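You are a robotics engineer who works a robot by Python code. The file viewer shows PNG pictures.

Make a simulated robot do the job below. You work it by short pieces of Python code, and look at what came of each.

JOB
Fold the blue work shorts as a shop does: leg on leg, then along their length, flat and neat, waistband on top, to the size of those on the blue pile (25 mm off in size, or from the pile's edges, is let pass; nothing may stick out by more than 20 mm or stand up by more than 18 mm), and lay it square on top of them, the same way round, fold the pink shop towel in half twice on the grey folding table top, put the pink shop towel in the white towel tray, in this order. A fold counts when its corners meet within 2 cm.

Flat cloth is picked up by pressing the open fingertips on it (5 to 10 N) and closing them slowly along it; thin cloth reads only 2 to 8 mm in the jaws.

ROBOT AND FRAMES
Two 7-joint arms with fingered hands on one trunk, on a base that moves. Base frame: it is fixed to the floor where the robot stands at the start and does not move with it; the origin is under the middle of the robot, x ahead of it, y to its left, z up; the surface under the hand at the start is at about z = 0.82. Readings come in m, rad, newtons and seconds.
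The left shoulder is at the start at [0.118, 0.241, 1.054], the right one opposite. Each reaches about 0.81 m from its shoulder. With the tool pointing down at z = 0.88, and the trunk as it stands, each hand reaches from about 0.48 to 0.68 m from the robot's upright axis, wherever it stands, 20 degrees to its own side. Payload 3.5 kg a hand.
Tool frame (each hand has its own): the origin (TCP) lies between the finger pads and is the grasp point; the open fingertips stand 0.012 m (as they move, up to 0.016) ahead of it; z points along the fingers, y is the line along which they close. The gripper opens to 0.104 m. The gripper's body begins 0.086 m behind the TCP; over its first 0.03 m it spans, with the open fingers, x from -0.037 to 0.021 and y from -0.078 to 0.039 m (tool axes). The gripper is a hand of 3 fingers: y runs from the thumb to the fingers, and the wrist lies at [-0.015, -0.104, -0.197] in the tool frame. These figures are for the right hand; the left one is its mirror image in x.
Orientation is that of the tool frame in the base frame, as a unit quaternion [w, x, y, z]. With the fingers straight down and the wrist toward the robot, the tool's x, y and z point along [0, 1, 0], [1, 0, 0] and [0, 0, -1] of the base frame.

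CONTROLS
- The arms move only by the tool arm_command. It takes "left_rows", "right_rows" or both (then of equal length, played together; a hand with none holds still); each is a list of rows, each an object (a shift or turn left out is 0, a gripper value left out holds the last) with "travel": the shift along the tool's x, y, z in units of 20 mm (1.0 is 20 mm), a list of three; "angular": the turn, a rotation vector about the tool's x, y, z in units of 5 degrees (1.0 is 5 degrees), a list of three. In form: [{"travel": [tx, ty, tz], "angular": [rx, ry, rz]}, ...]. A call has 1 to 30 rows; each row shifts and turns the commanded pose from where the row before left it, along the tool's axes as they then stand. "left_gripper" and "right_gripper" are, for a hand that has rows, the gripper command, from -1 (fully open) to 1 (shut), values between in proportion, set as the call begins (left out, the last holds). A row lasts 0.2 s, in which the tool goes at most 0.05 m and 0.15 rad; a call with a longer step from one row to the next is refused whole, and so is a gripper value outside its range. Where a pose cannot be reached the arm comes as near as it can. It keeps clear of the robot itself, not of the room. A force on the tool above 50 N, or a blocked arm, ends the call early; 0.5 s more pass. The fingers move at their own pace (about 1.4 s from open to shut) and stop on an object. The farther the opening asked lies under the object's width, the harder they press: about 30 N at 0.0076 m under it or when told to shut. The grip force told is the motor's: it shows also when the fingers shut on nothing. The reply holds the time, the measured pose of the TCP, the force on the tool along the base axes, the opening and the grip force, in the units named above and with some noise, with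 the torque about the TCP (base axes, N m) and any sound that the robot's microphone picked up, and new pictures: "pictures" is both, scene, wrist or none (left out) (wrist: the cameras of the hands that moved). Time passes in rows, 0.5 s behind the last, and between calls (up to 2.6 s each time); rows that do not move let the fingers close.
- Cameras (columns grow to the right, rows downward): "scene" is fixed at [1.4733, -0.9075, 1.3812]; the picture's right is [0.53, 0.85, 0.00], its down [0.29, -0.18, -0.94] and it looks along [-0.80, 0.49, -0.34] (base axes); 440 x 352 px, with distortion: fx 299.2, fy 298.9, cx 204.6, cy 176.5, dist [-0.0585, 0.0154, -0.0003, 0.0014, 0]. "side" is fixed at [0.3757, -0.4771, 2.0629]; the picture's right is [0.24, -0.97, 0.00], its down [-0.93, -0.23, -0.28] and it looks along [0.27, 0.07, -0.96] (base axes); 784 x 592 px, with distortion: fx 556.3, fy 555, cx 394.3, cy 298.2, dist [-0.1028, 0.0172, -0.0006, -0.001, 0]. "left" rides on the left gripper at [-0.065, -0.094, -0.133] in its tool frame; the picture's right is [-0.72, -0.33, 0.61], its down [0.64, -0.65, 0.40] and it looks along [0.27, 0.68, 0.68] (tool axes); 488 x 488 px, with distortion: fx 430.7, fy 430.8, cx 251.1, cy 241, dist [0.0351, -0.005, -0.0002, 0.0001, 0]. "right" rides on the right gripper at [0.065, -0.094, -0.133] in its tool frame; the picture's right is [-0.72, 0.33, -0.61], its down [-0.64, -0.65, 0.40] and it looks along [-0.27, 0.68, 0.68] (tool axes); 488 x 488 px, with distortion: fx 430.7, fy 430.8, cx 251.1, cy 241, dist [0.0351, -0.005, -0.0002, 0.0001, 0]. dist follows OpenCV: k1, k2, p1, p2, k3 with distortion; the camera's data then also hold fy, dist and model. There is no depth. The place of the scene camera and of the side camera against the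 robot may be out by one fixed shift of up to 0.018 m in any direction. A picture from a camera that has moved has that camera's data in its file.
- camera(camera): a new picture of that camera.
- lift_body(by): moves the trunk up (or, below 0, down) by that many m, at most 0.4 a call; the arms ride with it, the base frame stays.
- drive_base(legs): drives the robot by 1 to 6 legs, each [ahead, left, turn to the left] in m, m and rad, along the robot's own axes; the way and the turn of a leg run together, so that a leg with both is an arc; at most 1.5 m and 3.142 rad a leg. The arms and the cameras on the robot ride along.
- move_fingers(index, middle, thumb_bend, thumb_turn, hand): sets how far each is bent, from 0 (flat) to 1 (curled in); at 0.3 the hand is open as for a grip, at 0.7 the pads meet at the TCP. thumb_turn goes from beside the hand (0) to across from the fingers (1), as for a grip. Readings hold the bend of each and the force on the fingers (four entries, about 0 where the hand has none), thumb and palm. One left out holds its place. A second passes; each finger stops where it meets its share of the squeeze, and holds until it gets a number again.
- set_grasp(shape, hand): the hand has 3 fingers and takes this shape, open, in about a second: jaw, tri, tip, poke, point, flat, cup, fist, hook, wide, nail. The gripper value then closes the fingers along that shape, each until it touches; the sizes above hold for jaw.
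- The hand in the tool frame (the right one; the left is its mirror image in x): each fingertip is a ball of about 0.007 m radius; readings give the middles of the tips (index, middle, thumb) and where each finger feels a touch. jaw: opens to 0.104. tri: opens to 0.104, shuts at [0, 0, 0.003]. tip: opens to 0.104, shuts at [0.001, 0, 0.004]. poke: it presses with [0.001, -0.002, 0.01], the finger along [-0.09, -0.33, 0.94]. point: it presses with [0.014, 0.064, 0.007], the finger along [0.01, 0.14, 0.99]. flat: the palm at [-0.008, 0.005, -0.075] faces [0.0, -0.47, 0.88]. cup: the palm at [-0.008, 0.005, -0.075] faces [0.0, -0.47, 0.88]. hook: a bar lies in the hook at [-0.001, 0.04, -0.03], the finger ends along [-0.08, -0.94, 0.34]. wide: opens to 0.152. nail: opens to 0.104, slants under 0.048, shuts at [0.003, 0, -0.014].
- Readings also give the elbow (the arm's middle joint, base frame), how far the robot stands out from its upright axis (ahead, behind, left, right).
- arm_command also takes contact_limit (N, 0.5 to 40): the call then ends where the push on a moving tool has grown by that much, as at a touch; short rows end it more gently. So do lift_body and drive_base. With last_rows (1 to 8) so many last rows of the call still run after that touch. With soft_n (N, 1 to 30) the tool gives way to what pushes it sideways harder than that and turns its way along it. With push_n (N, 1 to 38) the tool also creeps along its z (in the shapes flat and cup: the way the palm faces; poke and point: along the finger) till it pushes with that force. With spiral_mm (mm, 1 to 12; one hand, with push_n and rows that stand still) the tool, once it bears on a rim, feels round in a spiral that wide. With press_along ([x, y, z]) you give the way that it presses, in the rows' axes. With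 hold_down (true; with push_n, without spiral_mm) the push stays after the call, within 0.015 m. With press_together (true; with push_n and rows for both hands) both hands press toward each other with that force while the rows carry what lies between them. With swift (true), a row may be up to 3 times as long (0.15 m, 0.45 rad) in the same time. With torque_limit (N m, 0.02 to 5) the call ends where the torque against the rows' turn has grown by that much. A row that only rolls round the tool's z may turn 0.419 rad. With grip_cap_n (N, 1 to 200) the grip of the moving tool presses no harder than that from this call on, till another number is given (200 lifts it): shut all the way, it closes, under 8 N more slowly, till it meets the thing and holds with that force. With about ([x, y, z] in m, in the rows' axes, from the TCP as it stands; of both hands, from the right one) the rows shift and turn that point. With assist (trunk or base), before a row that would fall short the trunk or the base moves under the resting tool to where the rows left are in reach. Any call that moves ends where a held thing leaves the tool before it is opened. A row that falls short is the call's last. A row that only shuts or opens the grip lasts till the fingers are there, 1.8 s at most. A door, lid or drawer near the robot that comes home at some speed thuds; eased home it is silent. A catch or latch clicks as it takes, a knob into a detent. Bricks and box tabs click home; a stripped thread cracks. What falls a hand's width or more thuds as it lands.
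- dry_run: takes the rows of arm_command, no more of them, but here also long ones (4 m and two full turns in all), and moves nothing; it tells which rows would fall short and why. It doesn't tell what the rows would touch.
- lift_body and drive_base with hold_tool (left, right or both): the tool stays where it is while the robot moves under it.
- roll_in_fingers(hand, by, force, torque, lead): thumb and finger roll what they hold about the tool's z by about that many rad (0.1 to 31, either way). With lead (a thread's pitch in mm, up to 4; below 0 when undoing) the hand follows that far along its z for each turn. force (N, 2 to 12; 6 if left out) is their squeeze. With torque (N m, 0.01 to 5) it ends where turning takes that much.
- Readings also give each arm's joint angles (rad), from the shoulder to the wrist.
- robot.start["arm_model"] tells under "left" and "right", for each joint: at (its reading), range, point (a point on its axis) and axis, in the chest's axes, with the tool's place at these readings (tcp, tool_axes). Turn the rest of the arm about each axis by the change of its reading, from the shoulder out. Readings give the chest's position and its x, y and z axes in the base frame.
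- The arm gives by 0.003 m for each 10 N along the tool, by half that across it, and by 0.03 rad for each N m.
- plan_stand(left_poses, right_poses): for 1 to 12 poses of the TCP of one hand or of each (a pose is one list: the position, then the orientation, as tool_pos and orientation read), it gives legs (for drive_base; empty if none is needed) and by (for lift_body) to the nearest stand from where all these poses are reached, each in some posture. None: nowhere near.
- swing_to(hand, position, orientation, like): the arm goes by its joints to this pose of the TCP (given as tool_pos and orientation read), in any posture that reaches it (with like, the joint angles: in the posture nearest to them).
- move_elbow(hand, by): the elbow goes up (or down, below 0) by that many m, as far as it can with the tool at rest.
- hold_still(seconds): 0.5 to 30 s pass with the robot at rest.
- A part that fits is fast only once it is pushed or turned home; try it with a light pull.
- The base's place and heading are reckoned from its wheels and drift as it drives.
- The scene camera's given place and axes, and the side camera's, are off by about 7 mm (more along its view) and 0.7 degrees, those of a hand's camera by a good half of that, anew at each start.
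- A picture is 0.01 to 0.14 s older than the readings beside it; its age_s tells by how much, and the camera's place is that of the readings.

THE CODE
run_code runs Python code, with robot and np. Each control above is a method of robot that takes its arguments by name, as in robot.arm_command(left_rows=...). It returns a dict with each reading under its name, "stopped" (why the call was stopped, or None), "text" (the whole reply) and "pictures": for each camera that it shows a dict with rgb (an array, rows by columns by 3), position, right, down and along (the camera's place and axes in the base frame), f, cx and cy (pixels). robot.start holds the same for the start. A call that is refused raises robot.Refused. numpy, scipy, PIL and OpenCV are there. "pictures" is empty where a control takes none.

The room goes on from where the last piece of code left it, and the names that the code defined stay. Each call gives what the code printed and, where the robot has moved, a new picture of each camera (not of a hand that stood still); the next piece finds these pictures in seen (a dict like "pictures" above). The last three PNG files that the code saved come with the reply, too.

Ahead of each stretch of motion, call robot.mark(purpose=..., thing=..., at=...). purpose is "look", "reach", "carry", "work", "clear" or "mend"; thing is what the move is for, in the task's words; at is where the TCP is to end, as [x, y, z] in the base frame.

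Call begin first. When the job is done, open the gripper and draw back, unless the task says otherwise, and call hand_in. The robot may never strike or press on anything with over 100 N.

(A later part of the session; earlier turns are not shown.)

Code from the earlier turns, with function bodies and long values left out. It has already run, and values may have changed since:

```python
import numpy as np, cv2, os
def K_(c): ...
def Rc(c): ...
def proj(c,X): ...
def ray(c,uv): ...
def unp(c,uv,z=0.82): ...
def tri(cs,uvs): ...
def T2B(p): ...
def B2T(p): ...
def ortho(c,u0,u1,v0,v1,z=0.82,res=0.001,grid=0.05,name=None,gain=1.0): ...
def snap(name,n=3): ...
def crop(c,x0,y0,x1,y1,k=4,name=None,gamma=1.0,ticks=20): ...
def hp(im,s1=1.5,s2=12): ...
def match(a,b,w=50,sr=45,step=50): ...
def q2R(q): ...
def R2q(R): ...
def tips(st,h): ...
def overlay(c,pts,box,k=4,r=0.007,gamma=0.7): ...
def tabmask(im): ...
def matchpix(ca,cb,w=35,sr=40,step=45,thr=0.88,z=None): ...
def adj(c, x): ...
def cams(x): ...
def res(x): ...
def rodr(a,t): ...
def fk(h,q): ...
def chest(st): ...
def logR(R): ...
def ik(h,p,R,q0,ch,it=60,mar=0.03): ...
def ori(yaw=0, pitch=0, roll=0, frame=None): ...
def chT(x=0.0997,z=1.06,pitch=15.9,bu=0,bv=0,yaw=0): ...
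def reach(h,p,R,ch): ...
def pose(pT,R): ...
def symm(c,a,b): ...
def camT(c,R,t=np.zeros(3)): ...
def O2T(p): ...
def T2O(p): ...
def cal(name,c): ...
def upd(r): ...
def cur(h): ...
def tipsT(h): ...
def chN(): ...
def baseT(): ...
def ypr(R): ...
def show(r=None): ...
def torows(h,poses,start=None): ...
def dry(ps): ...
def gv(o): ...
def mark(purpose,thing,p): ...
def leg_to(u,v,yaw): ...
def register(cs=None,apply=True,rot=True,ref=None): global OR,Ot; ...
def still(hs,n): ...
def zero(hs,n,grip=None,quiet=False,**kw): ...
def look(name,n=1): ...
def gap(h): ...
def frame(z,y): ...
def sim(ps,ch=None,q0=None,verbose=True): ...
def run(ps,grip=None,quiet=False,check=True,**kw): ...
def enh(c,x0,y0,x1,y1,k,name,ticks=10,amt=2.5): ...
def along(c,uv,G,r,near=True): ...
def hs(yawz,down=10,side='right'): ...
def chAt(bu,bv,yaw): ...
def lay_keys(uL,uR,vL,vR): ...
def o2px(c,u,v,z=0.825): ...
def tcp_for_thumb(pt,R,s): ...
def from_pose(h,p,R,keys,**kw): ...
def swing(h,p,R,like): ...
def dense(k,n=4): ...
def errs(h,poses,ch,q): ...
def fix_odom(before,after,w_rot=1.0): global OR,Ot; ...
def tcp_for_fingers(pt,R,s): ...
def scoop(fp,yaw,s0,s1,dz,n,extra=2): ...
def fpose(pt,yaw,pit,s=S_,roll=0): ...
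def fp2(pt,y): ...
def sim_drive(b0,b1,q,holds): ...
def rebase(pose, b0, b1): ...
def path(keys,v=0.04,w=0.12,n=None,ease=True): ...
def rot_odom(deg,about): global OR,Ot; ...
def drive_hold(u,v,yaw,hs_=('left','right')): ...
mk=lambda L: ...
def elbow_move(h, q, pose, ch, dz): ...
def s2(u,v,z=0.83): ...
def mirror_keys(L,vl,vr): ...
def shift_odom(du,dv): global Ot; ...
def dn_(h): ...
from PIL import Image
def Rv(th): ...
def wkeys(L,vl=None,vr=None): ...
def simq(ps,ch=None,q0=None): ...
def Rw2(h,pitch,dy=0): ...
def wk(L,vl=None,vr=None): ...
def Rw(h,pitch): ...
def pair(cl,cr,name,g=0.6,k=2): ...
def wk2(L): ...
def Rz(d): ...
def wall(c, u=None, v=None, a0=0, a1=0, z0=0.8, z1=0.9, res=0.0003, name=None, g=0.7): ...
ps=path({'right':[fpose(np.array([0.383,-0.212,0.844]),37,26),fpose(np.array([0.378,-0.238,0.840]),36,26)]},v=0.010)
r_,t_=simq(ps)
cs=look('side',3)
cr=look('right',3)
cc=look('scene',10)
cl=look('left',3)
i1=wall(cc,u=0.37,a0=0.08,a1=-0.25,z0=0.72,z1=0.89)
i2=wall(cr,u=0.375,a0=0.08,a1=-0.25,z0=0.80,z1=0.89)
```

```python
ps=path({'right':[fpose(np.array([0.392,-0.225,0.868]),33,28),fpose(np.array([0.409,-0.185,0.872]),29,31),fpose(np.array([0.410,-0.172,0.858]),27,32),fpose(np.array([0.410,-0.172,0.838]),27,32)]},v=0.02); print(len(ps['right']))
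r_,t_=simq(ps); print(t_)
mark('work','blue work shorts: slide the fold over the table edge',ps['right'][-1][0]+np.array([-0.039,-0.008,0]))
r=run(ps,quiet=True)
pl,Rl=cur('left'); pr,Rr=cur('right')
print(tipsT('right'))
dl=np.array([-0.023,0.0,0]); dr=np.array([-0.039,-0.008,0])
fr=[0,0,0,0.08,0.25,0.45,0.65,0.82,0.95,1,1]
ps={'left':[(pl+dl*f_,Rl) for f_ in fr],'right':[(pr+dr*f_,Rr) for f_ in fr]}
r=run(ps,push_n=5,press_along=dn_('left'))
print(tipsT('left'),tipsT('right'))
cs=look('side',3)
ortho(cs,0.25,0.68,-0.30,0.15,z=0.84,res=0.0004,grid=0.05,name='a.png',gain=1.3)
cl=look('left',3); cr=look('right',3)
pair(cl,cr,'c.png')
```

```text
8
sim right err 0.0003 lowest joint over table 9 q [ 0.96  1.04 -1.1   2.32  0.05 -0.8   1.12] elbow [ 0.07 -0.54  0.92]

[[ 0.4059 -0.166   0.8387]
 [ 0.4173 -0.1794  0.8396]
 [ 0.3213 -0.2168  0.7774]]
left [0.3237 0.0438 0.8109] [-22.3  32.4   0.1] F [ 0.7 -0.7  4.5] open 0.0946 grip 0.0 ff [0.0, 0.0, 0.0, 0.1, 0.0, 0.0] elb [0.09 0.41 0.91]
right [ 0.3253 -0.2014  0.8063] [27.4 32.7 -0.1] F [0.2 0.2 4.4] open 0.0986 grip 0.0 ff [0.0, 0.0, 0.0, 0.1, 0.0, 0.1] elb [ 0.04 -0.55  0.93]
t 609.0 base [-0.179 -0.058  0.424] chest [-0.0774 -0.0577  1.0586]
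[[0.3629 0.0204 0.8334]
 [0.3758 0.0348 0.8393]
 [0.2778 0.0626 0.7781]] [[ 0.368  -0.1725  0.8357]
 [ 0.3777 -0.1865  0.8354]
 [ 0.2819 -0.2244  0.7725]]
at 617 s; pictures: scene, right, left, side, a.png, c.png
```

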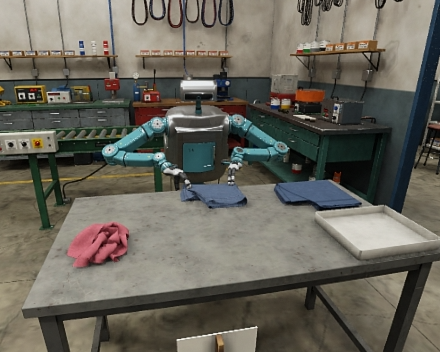

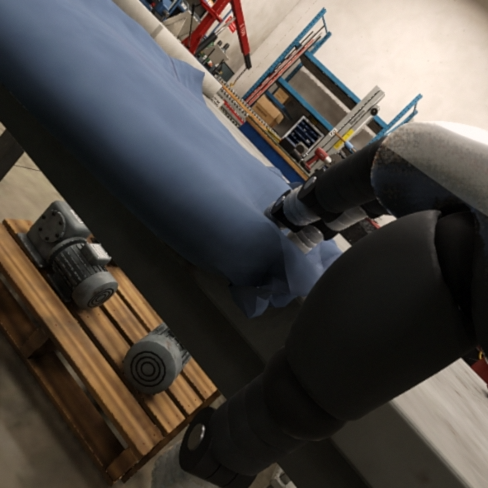

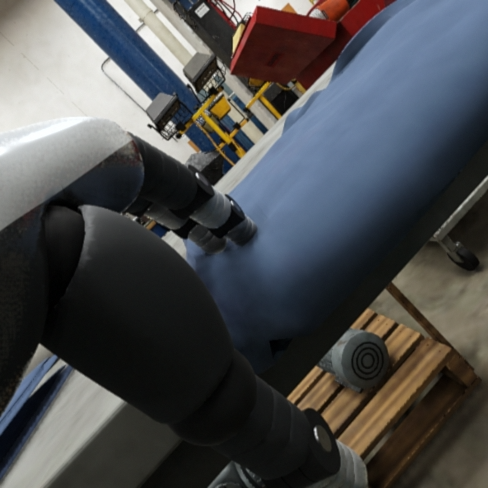

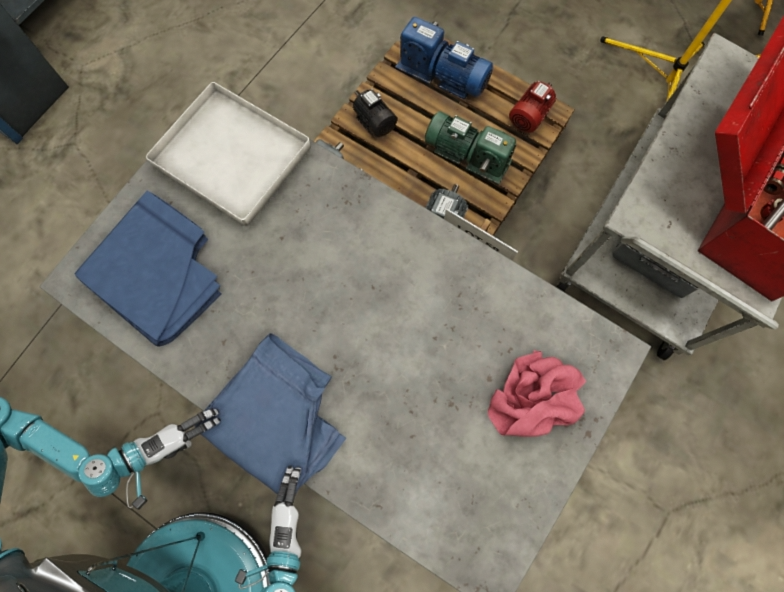

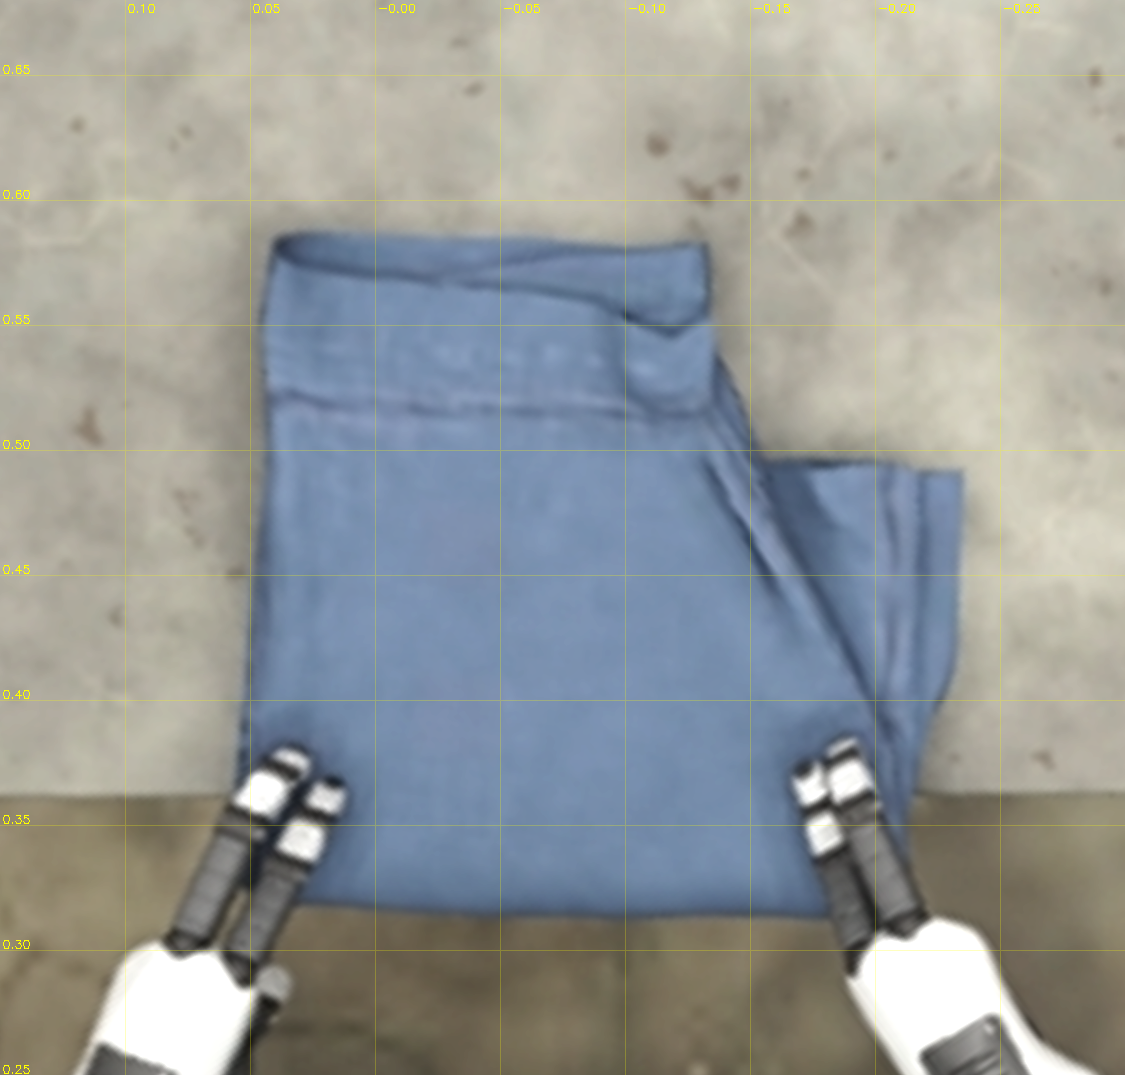

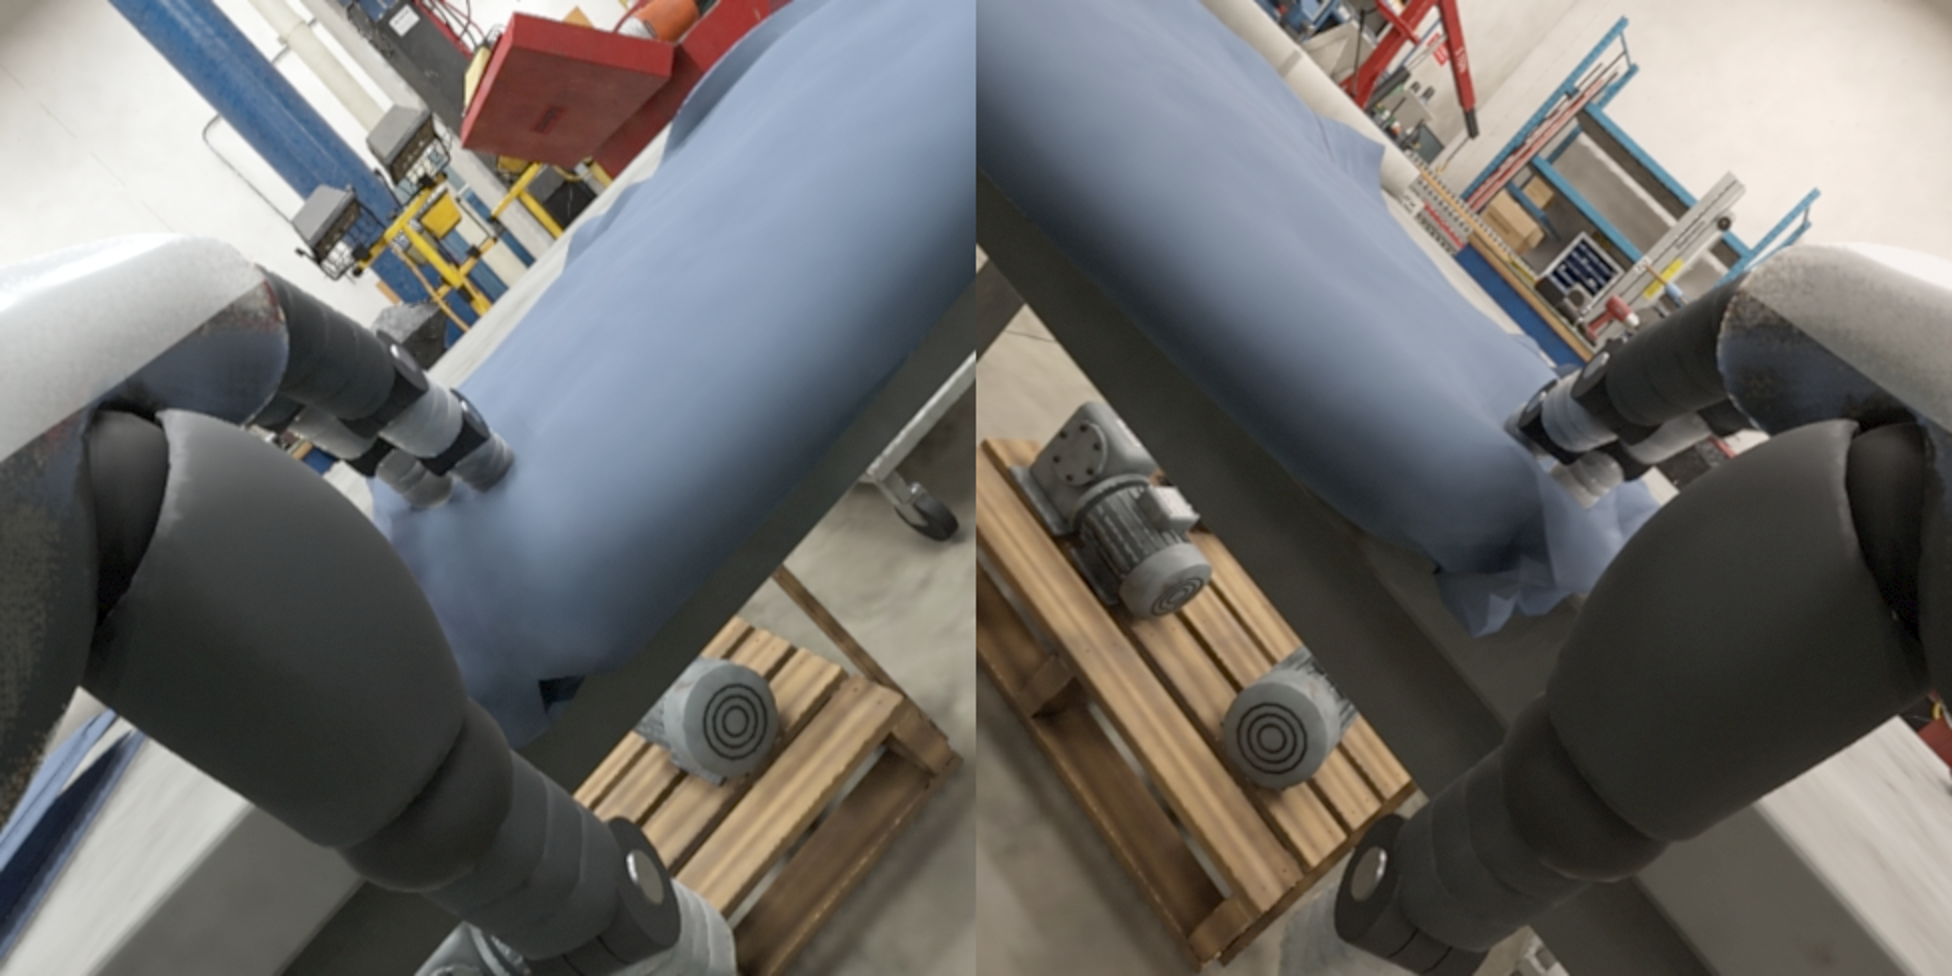

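```python
keys={'left':[(np.array([0.320,0.043,0.824]),ori(-21,42)),(np.array([0.331,0.037,0.822]),ori(-18,62))],
      'right':[(np.array([0.320,-0.202,0.820]),ori(24,42)),(np.array([0.331,-0.196,0.820]),ori(18,62))]}
ps=path(keys,v=0.02,w=0.09); print(len(ps['left']))
r_,t_=simq(ps); print(t_)
mark('reach','blue work shorts: the ends of the length fold',[0.342,0.034,0.826])
r=run(ps,grip={'left':gv(0.08),'right':gv(0.08)})
print(tipsT('left'),tipsT('right'))
cs=look('side',3)
ortho(cs,0.25,0.68,-0.30,0.15,z=0.84,res=0.0004,grid=0.05,name='a.png',gain=1.3)
cl=look('left',4); cr=look('right',4)
pair(cl,cr,'c.png',g=0.45)
```

```text
7
sim left err 0.0 lowest joint over table 9 q [ 0.73  0.83 -1.33  2.26 -1.15 -1.04  1.7 ] elbow [0.04 0.39 0.85]
sim right err 0.0 lowest joint over table 9 q [ 0.38  0.9  -0.92  2.28 -1.23 -0.8   1.75] elbow [-0.02 -0.52  0.85]

left [0.3319 0.0381 0.8185] [-18.   61.2   0.1] F [ 0.1 -0.3  0.1] open 0.0792 grip 0.1 ff [0.0, 0.0, 0.0, 0.0, 0.0, 0.1] elb [0.04 0.39 0.85]
right [ 0.3306 -0.198   0.818 ] [17.5 61.4  0.3] F [-1.3  0.8 -0.2] open 0.08 grip 0.0 ff [0.1, 0.0, 0.0, 0.0, 0.1, 0.0] elb [-0.02 -0.52  0.85]
t 620.3 base [-0.179 -0.058  0.424] chest [-0.0762 -0.0577  1.0576]
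[[0.3546 0.0245 0.8584]
 [0.3591 0.0404 0.8582]
 [0.3123 0.0444 0.7742]] [[ 0.3536 -0.1849  0.8571]
 [ 0.3593 -0.2004  0.8571]
 [ 0.3119 -0.2038  0.7756]]
at 620 s; pictures: scene, right, left, side, a.png, c.png
```

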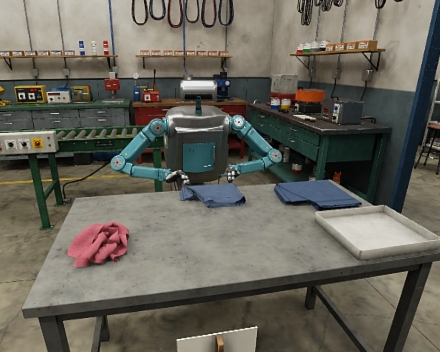

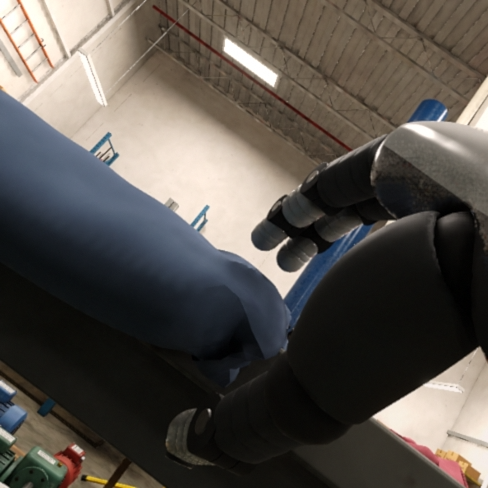

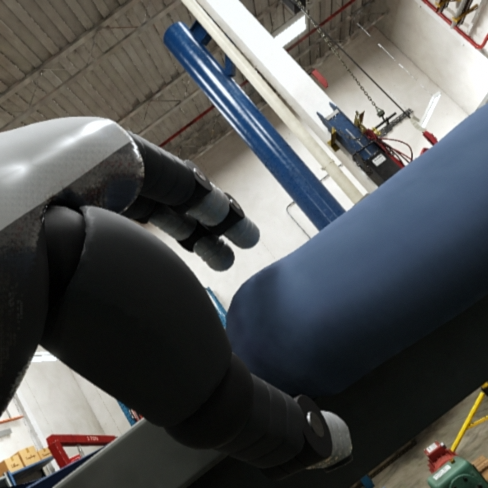

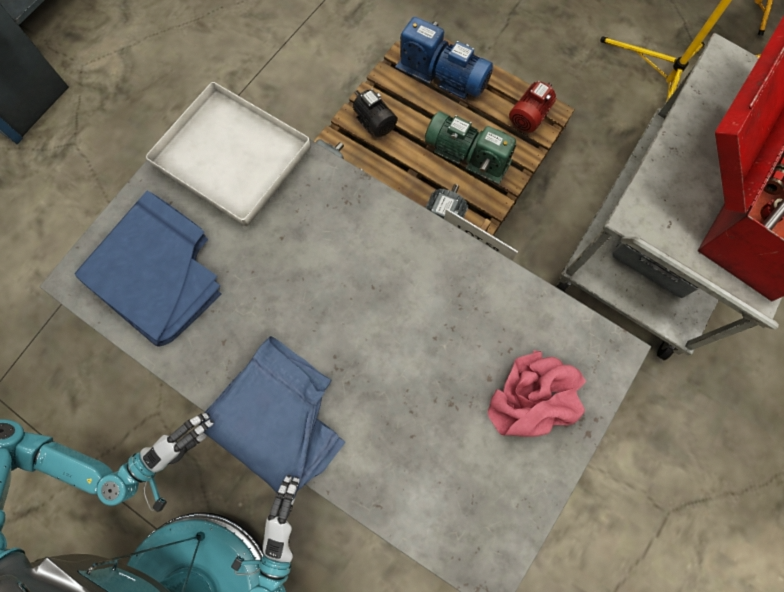

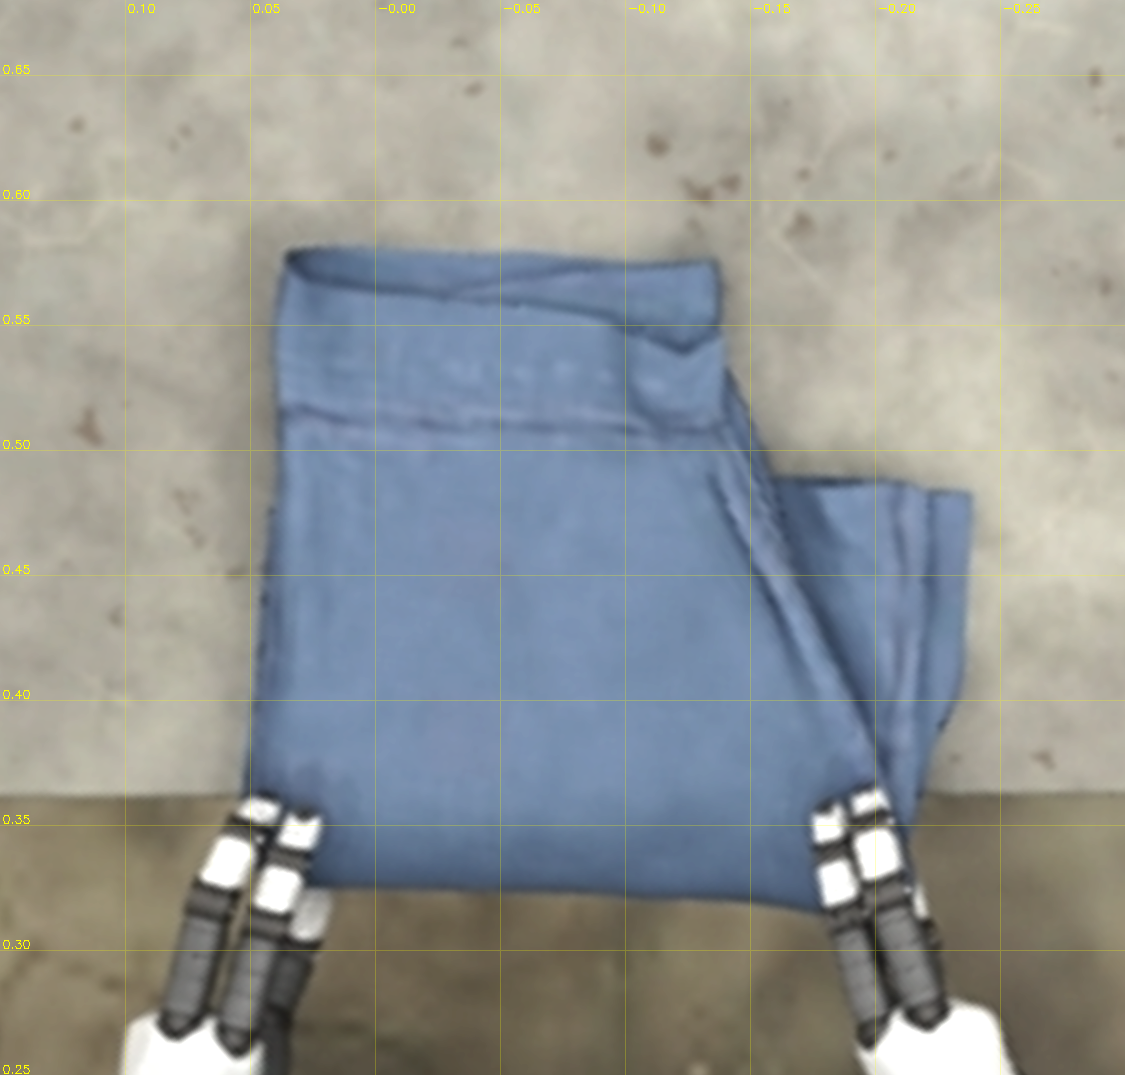

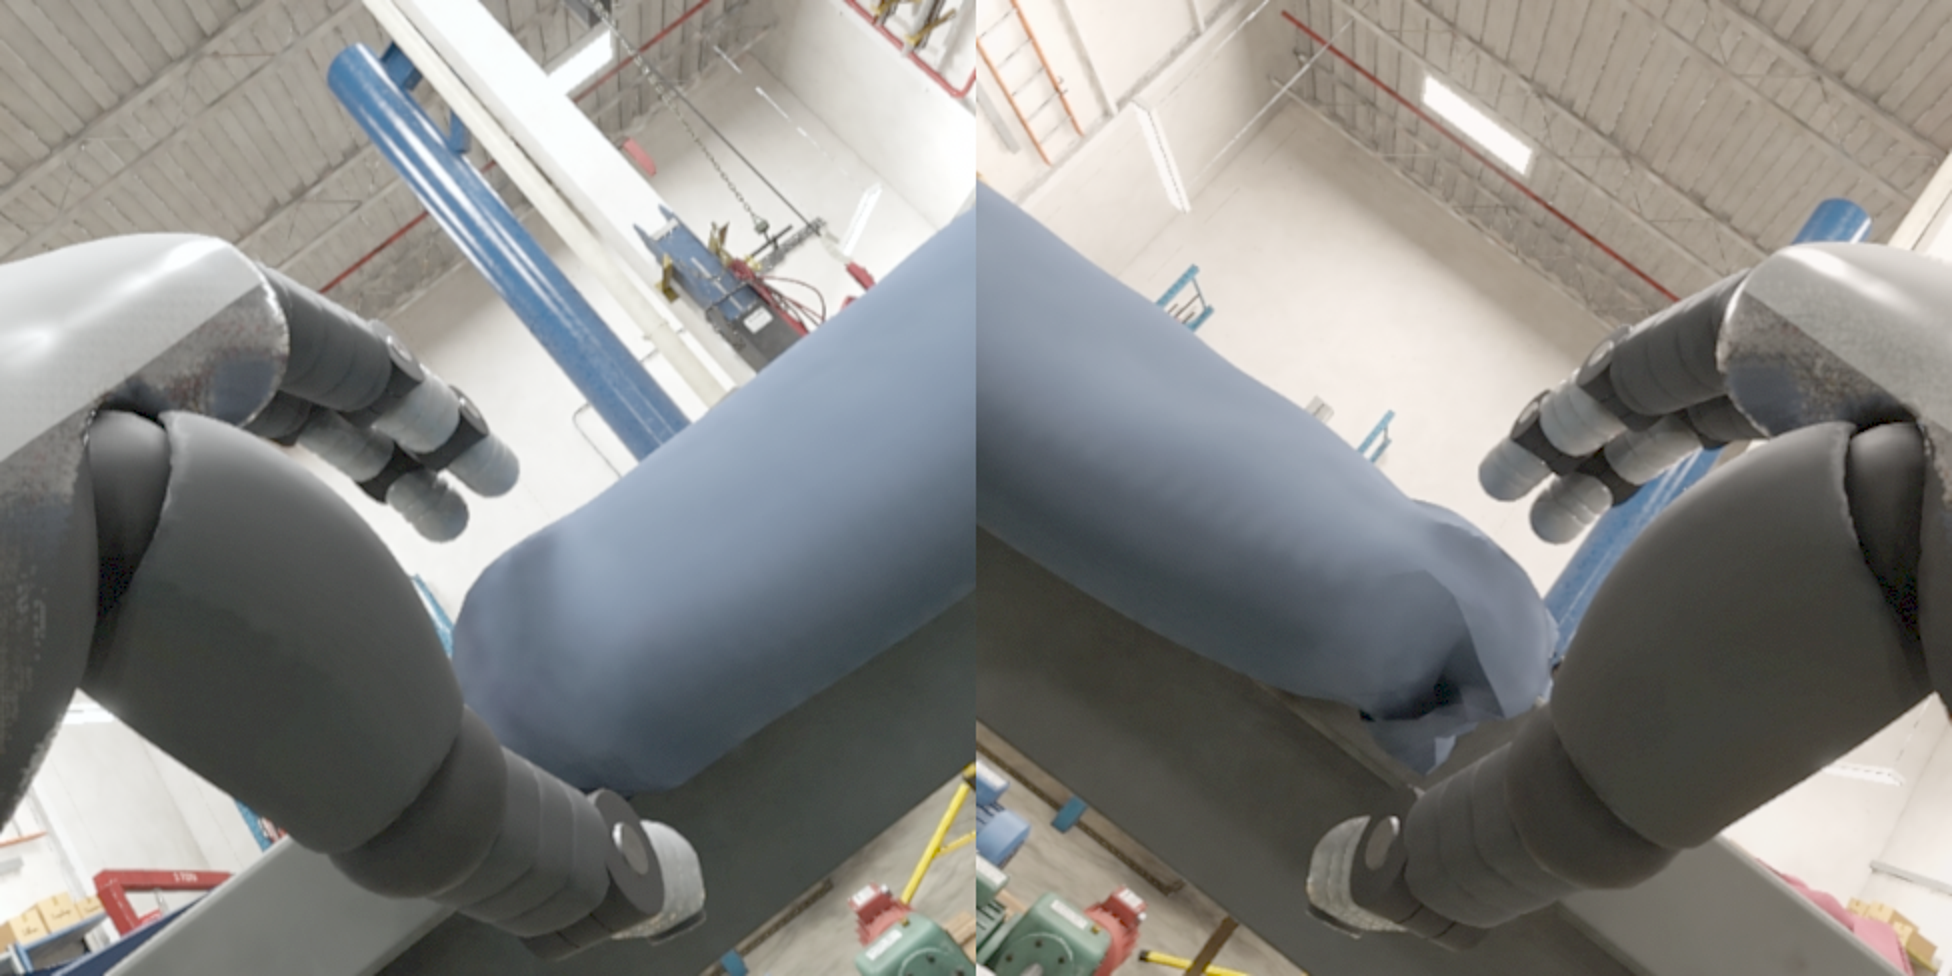

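```python
i1=wall(cl,u=0.335,a0=0.10,a1=-0.05,z0=0.76,z1=0.88,res=0.00025,g=0.45); i2=wall(cr,u=0.335,a0=-0.10,a1=-0.25,z0=0.76,z1=0.88,res=0.00025,g=0.45)
Image.fromarray(np.hstack([i1,i2])).save('a.png')
print(cl['position'],cr['position'])
```

```text
[0.1604 0.0296 0.7953] [ 0.1602 -0.1832  0.7945]
at 620 s; pictures: a.png
```

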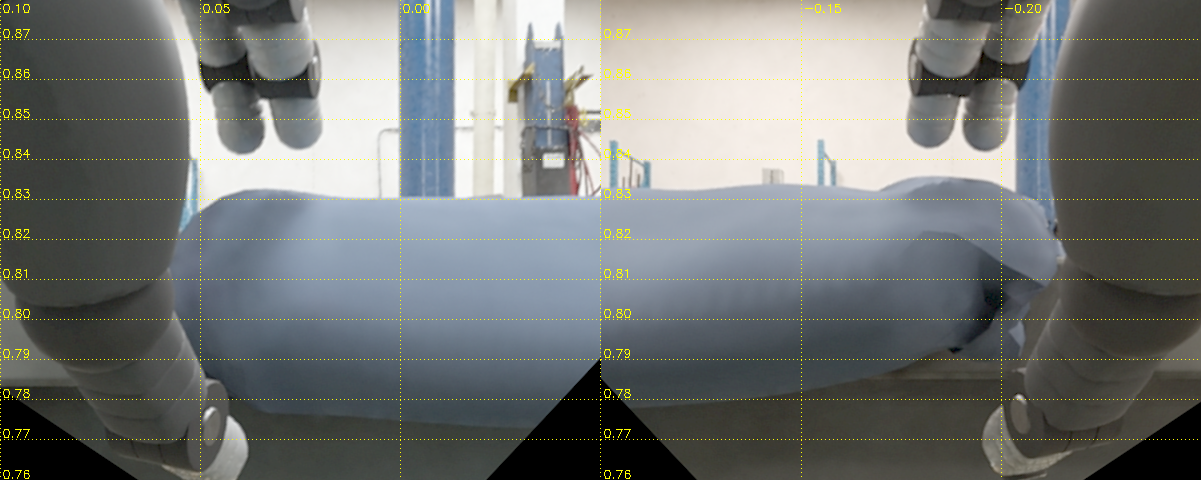

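```python
def tpose(tp,yaw,pitch,op):
    R=ori(yaw,pitch); return (np.array(tp)-R@np.array([0,-(op/2+0.008),0.002]),R)
op=0.088
keys={'left':[tpose((0.320,0.041,0.761),-17,68,op),tpose((0.345,0.036,0.761),-16,72,op),tpose((0.344,0.036,0.777),-16,72,op),tpose((0.331,0.036,0.793),-16,70,op),tpose((0.329,0.036,0.805),-16,68,op)],
      'right':[tpose((0.320,-0.199,0.770),17,68,op),tpose((0.343,-0.193,0.772),16,72,op),tpose((0.343,-0.194,0.785),16,72,op),tpose((0.333,-0.196,0.797),16,70,op),tpose((0.330,-0.197,0.807),16,68,op)]}
ps=path(keys,v=0.009,w=0.06); print(len(ps['left']))
r_,t_=simq(ps); print(t_)
r=run(ps,grip={'left':gv(op),'right':gv(op)})
print(tipsT('left'),tipsT('right'))
cs=look('side',3)
ortho(cs,0.25,0.68,-0.30,0.15,z=0.84,res=0.0004,grid=0.05,name='a.png',gain=1.3)
cl=look('left',4); cr=look('right',4)
i1=wall(cl,u=0.325,a0=0.10,a1=-0.05,z0=0.77,z1=0.90,res=0.00025,g=0.45); i2=wall(cr,u=0.325,a0=-0.10,a1=-0.25,z0=0.77,z1=0.90,res=0.00025,g=0.45)
Image.fromarray(np.hstack([i1,i2])).save('b.png')
```

```text
11
sim left err 0.0003 lowest joint over table 9 q [ 0.76  0.77 -1.3   2.24 -1.2  -1.07  1.69] elbow [0.06 0.37 0.85]
sim right err 0.0003 lowest joint over table 9 q [ 0.41  0.84 -0.89  2.29 -1.26 -0.82  1.73] elbow [-0.01 -0.51  0.84]

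left [0.3457 0.0329 0.8536] [-16.   68.   -0.2] F [-0.5 -0.1 -0.6] open 0.0872 grip 0.0 ff [0.0, 0.0, 0.0, 0.1, 0.0, 0.1] elb [0.05 0.38 0.84]
right [ 0.3474 -0.1901  0.8558] [16.3 67.7 -0.4] F [ 0.5 -0.  -0.9] open 0.0891 grip 0.0 ff [0.0, 0.0, 0.1, 0.0, 0.0, 0.1] elb [-0.01 -0.5   0.84]
t 622.8 base [-0.179 -0.058  0.424] chest [-0.0763 -0.0577  1.0576]
[[0.3662 0.0207 0.8997]
 [0.3701 0.037  0.8996]
 [0.3294 0.0373 0.8039]] [[ 0.3678 -0.1782  0.9008]
 [ 0.3723 -0.1943  0.9015]
 [ 0.3311 -0.1948  0.8066]]
at 623 s; pictures: scene, right, left, side, a.png, b.png
```

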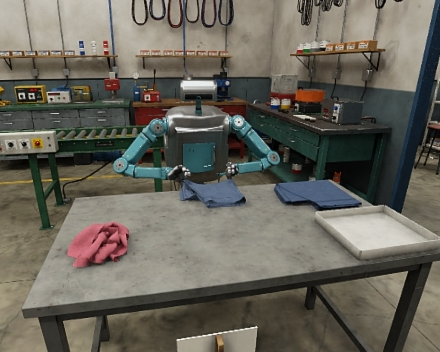

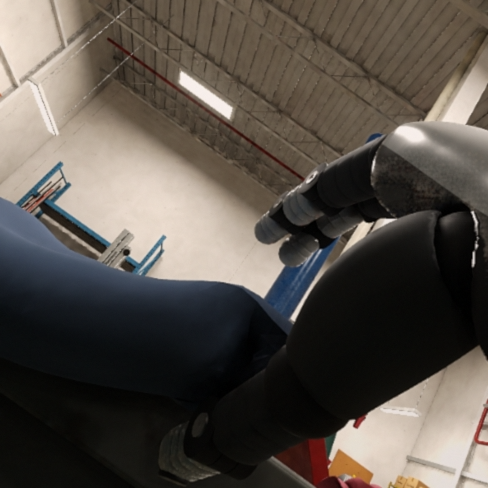

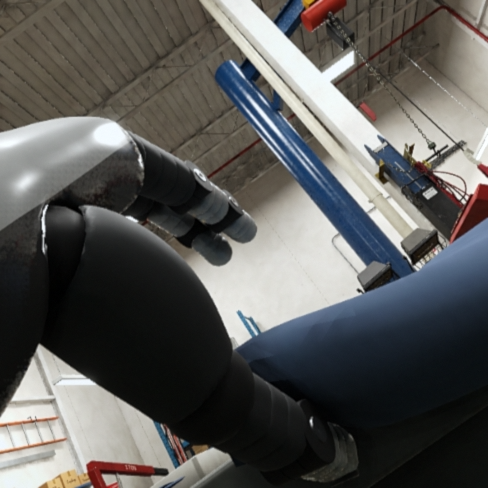

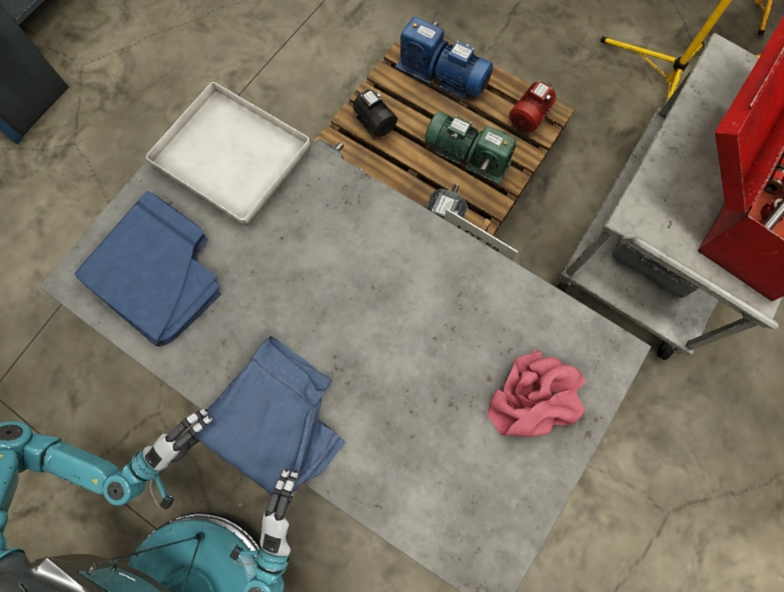

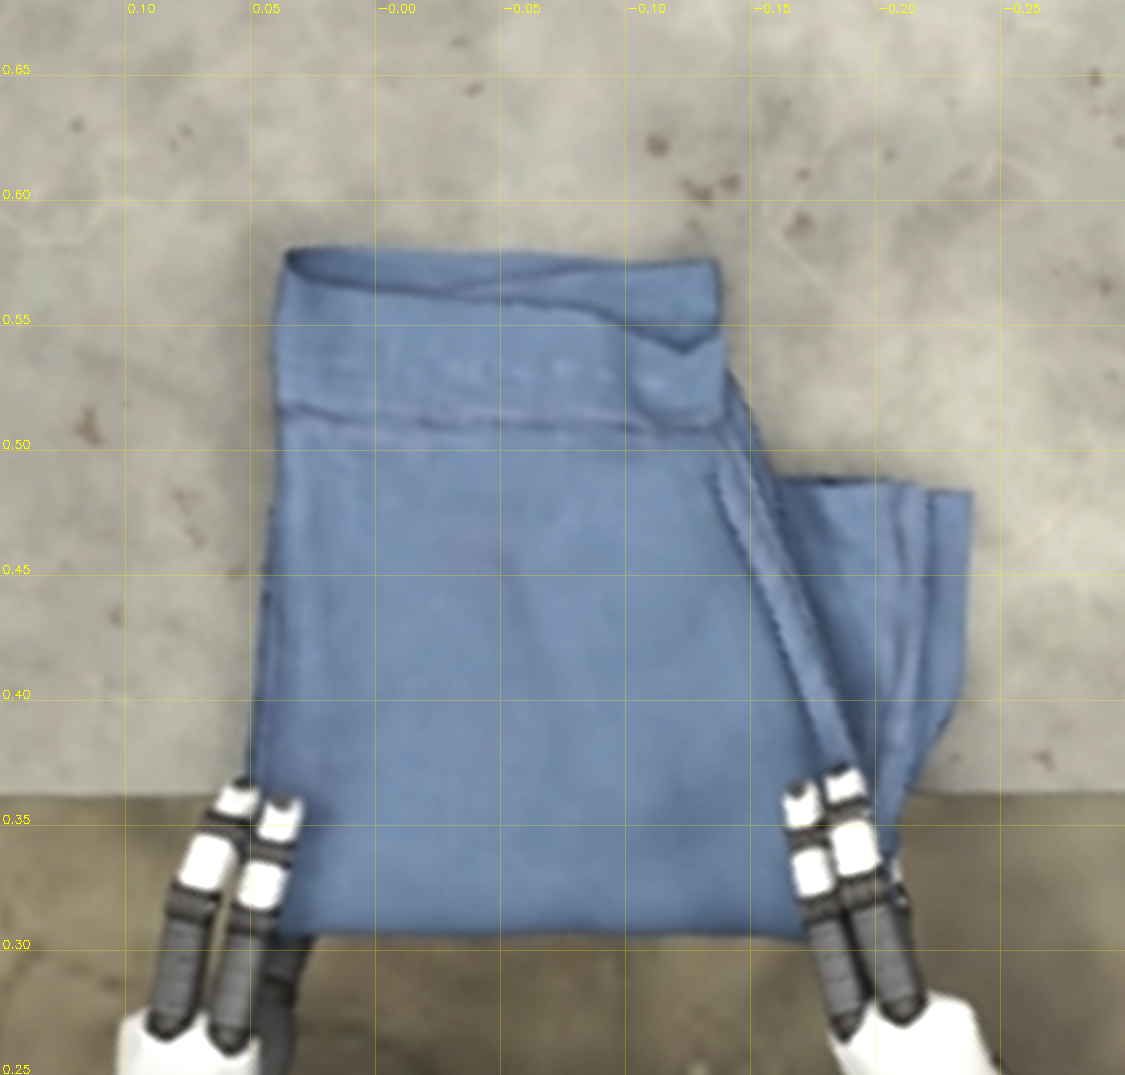

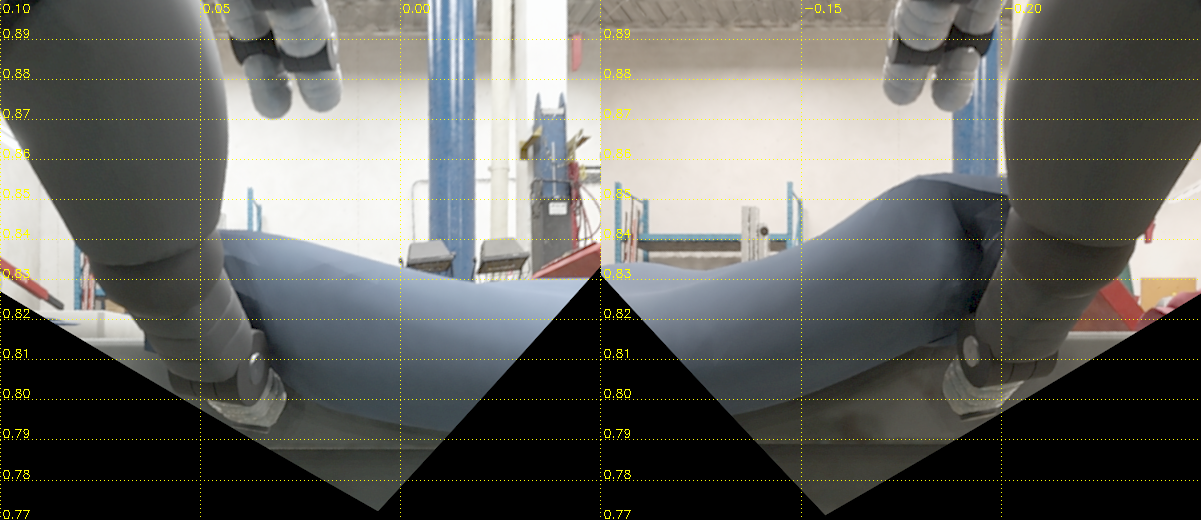

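```python
ps=path({'left':[(np.array([0.339,0.031,0.828]),ori(-16,66))],'right':[(np.array([0.339,-0.187,0.830]),ori(16,66))]},n=8,ease=False)
n_=len(ps['left'])
for h in ps: ps[h]=list(ps[h])+[ps[h][-1]]*(15-n_)
r=run(ps,grip={'left':1,'right':1})
print(gap('left'),gap('right'))
cs=look('side',3)
ortho(cs,0.25,0.68,-0.30,0.15,z=0.84,res=0.0004,grid=0.05,name='a.png',gain=1.3)
cl=look('left',4); cr=look('right',4)
pair(cl,cr,'c.png',g=0.45)
```

```text
left [0.3389 0.0294 0.8295] [-15.8  66.3  -0.3] F [-0.  -0.9  2.3] open 0.0028 grip 15.4 ff [0.1, 0.1, 0.0, 0.1, 0.0, 0.0] elb [0.05 0.37 0.84]
right [ 0.3401 -0.1873  0.8315] [15.7 66.6  0.3] F [ 0.7 -0.2  3.7] open 0.0018 grip 30.6 ff [0.1, 0.0, 0.1, 0.0, 0.0, 0.0] elb [-0.02 -0.5   0.83]
t 626.2 base [-0.179 -0.058  0.424] chest [-0.0782 -0.0564  1.0583]
[0.0265 0.0261] [0.0239 0.0272]
at 627 s; pictures: scene, right, left, side, a.png, c.png
```

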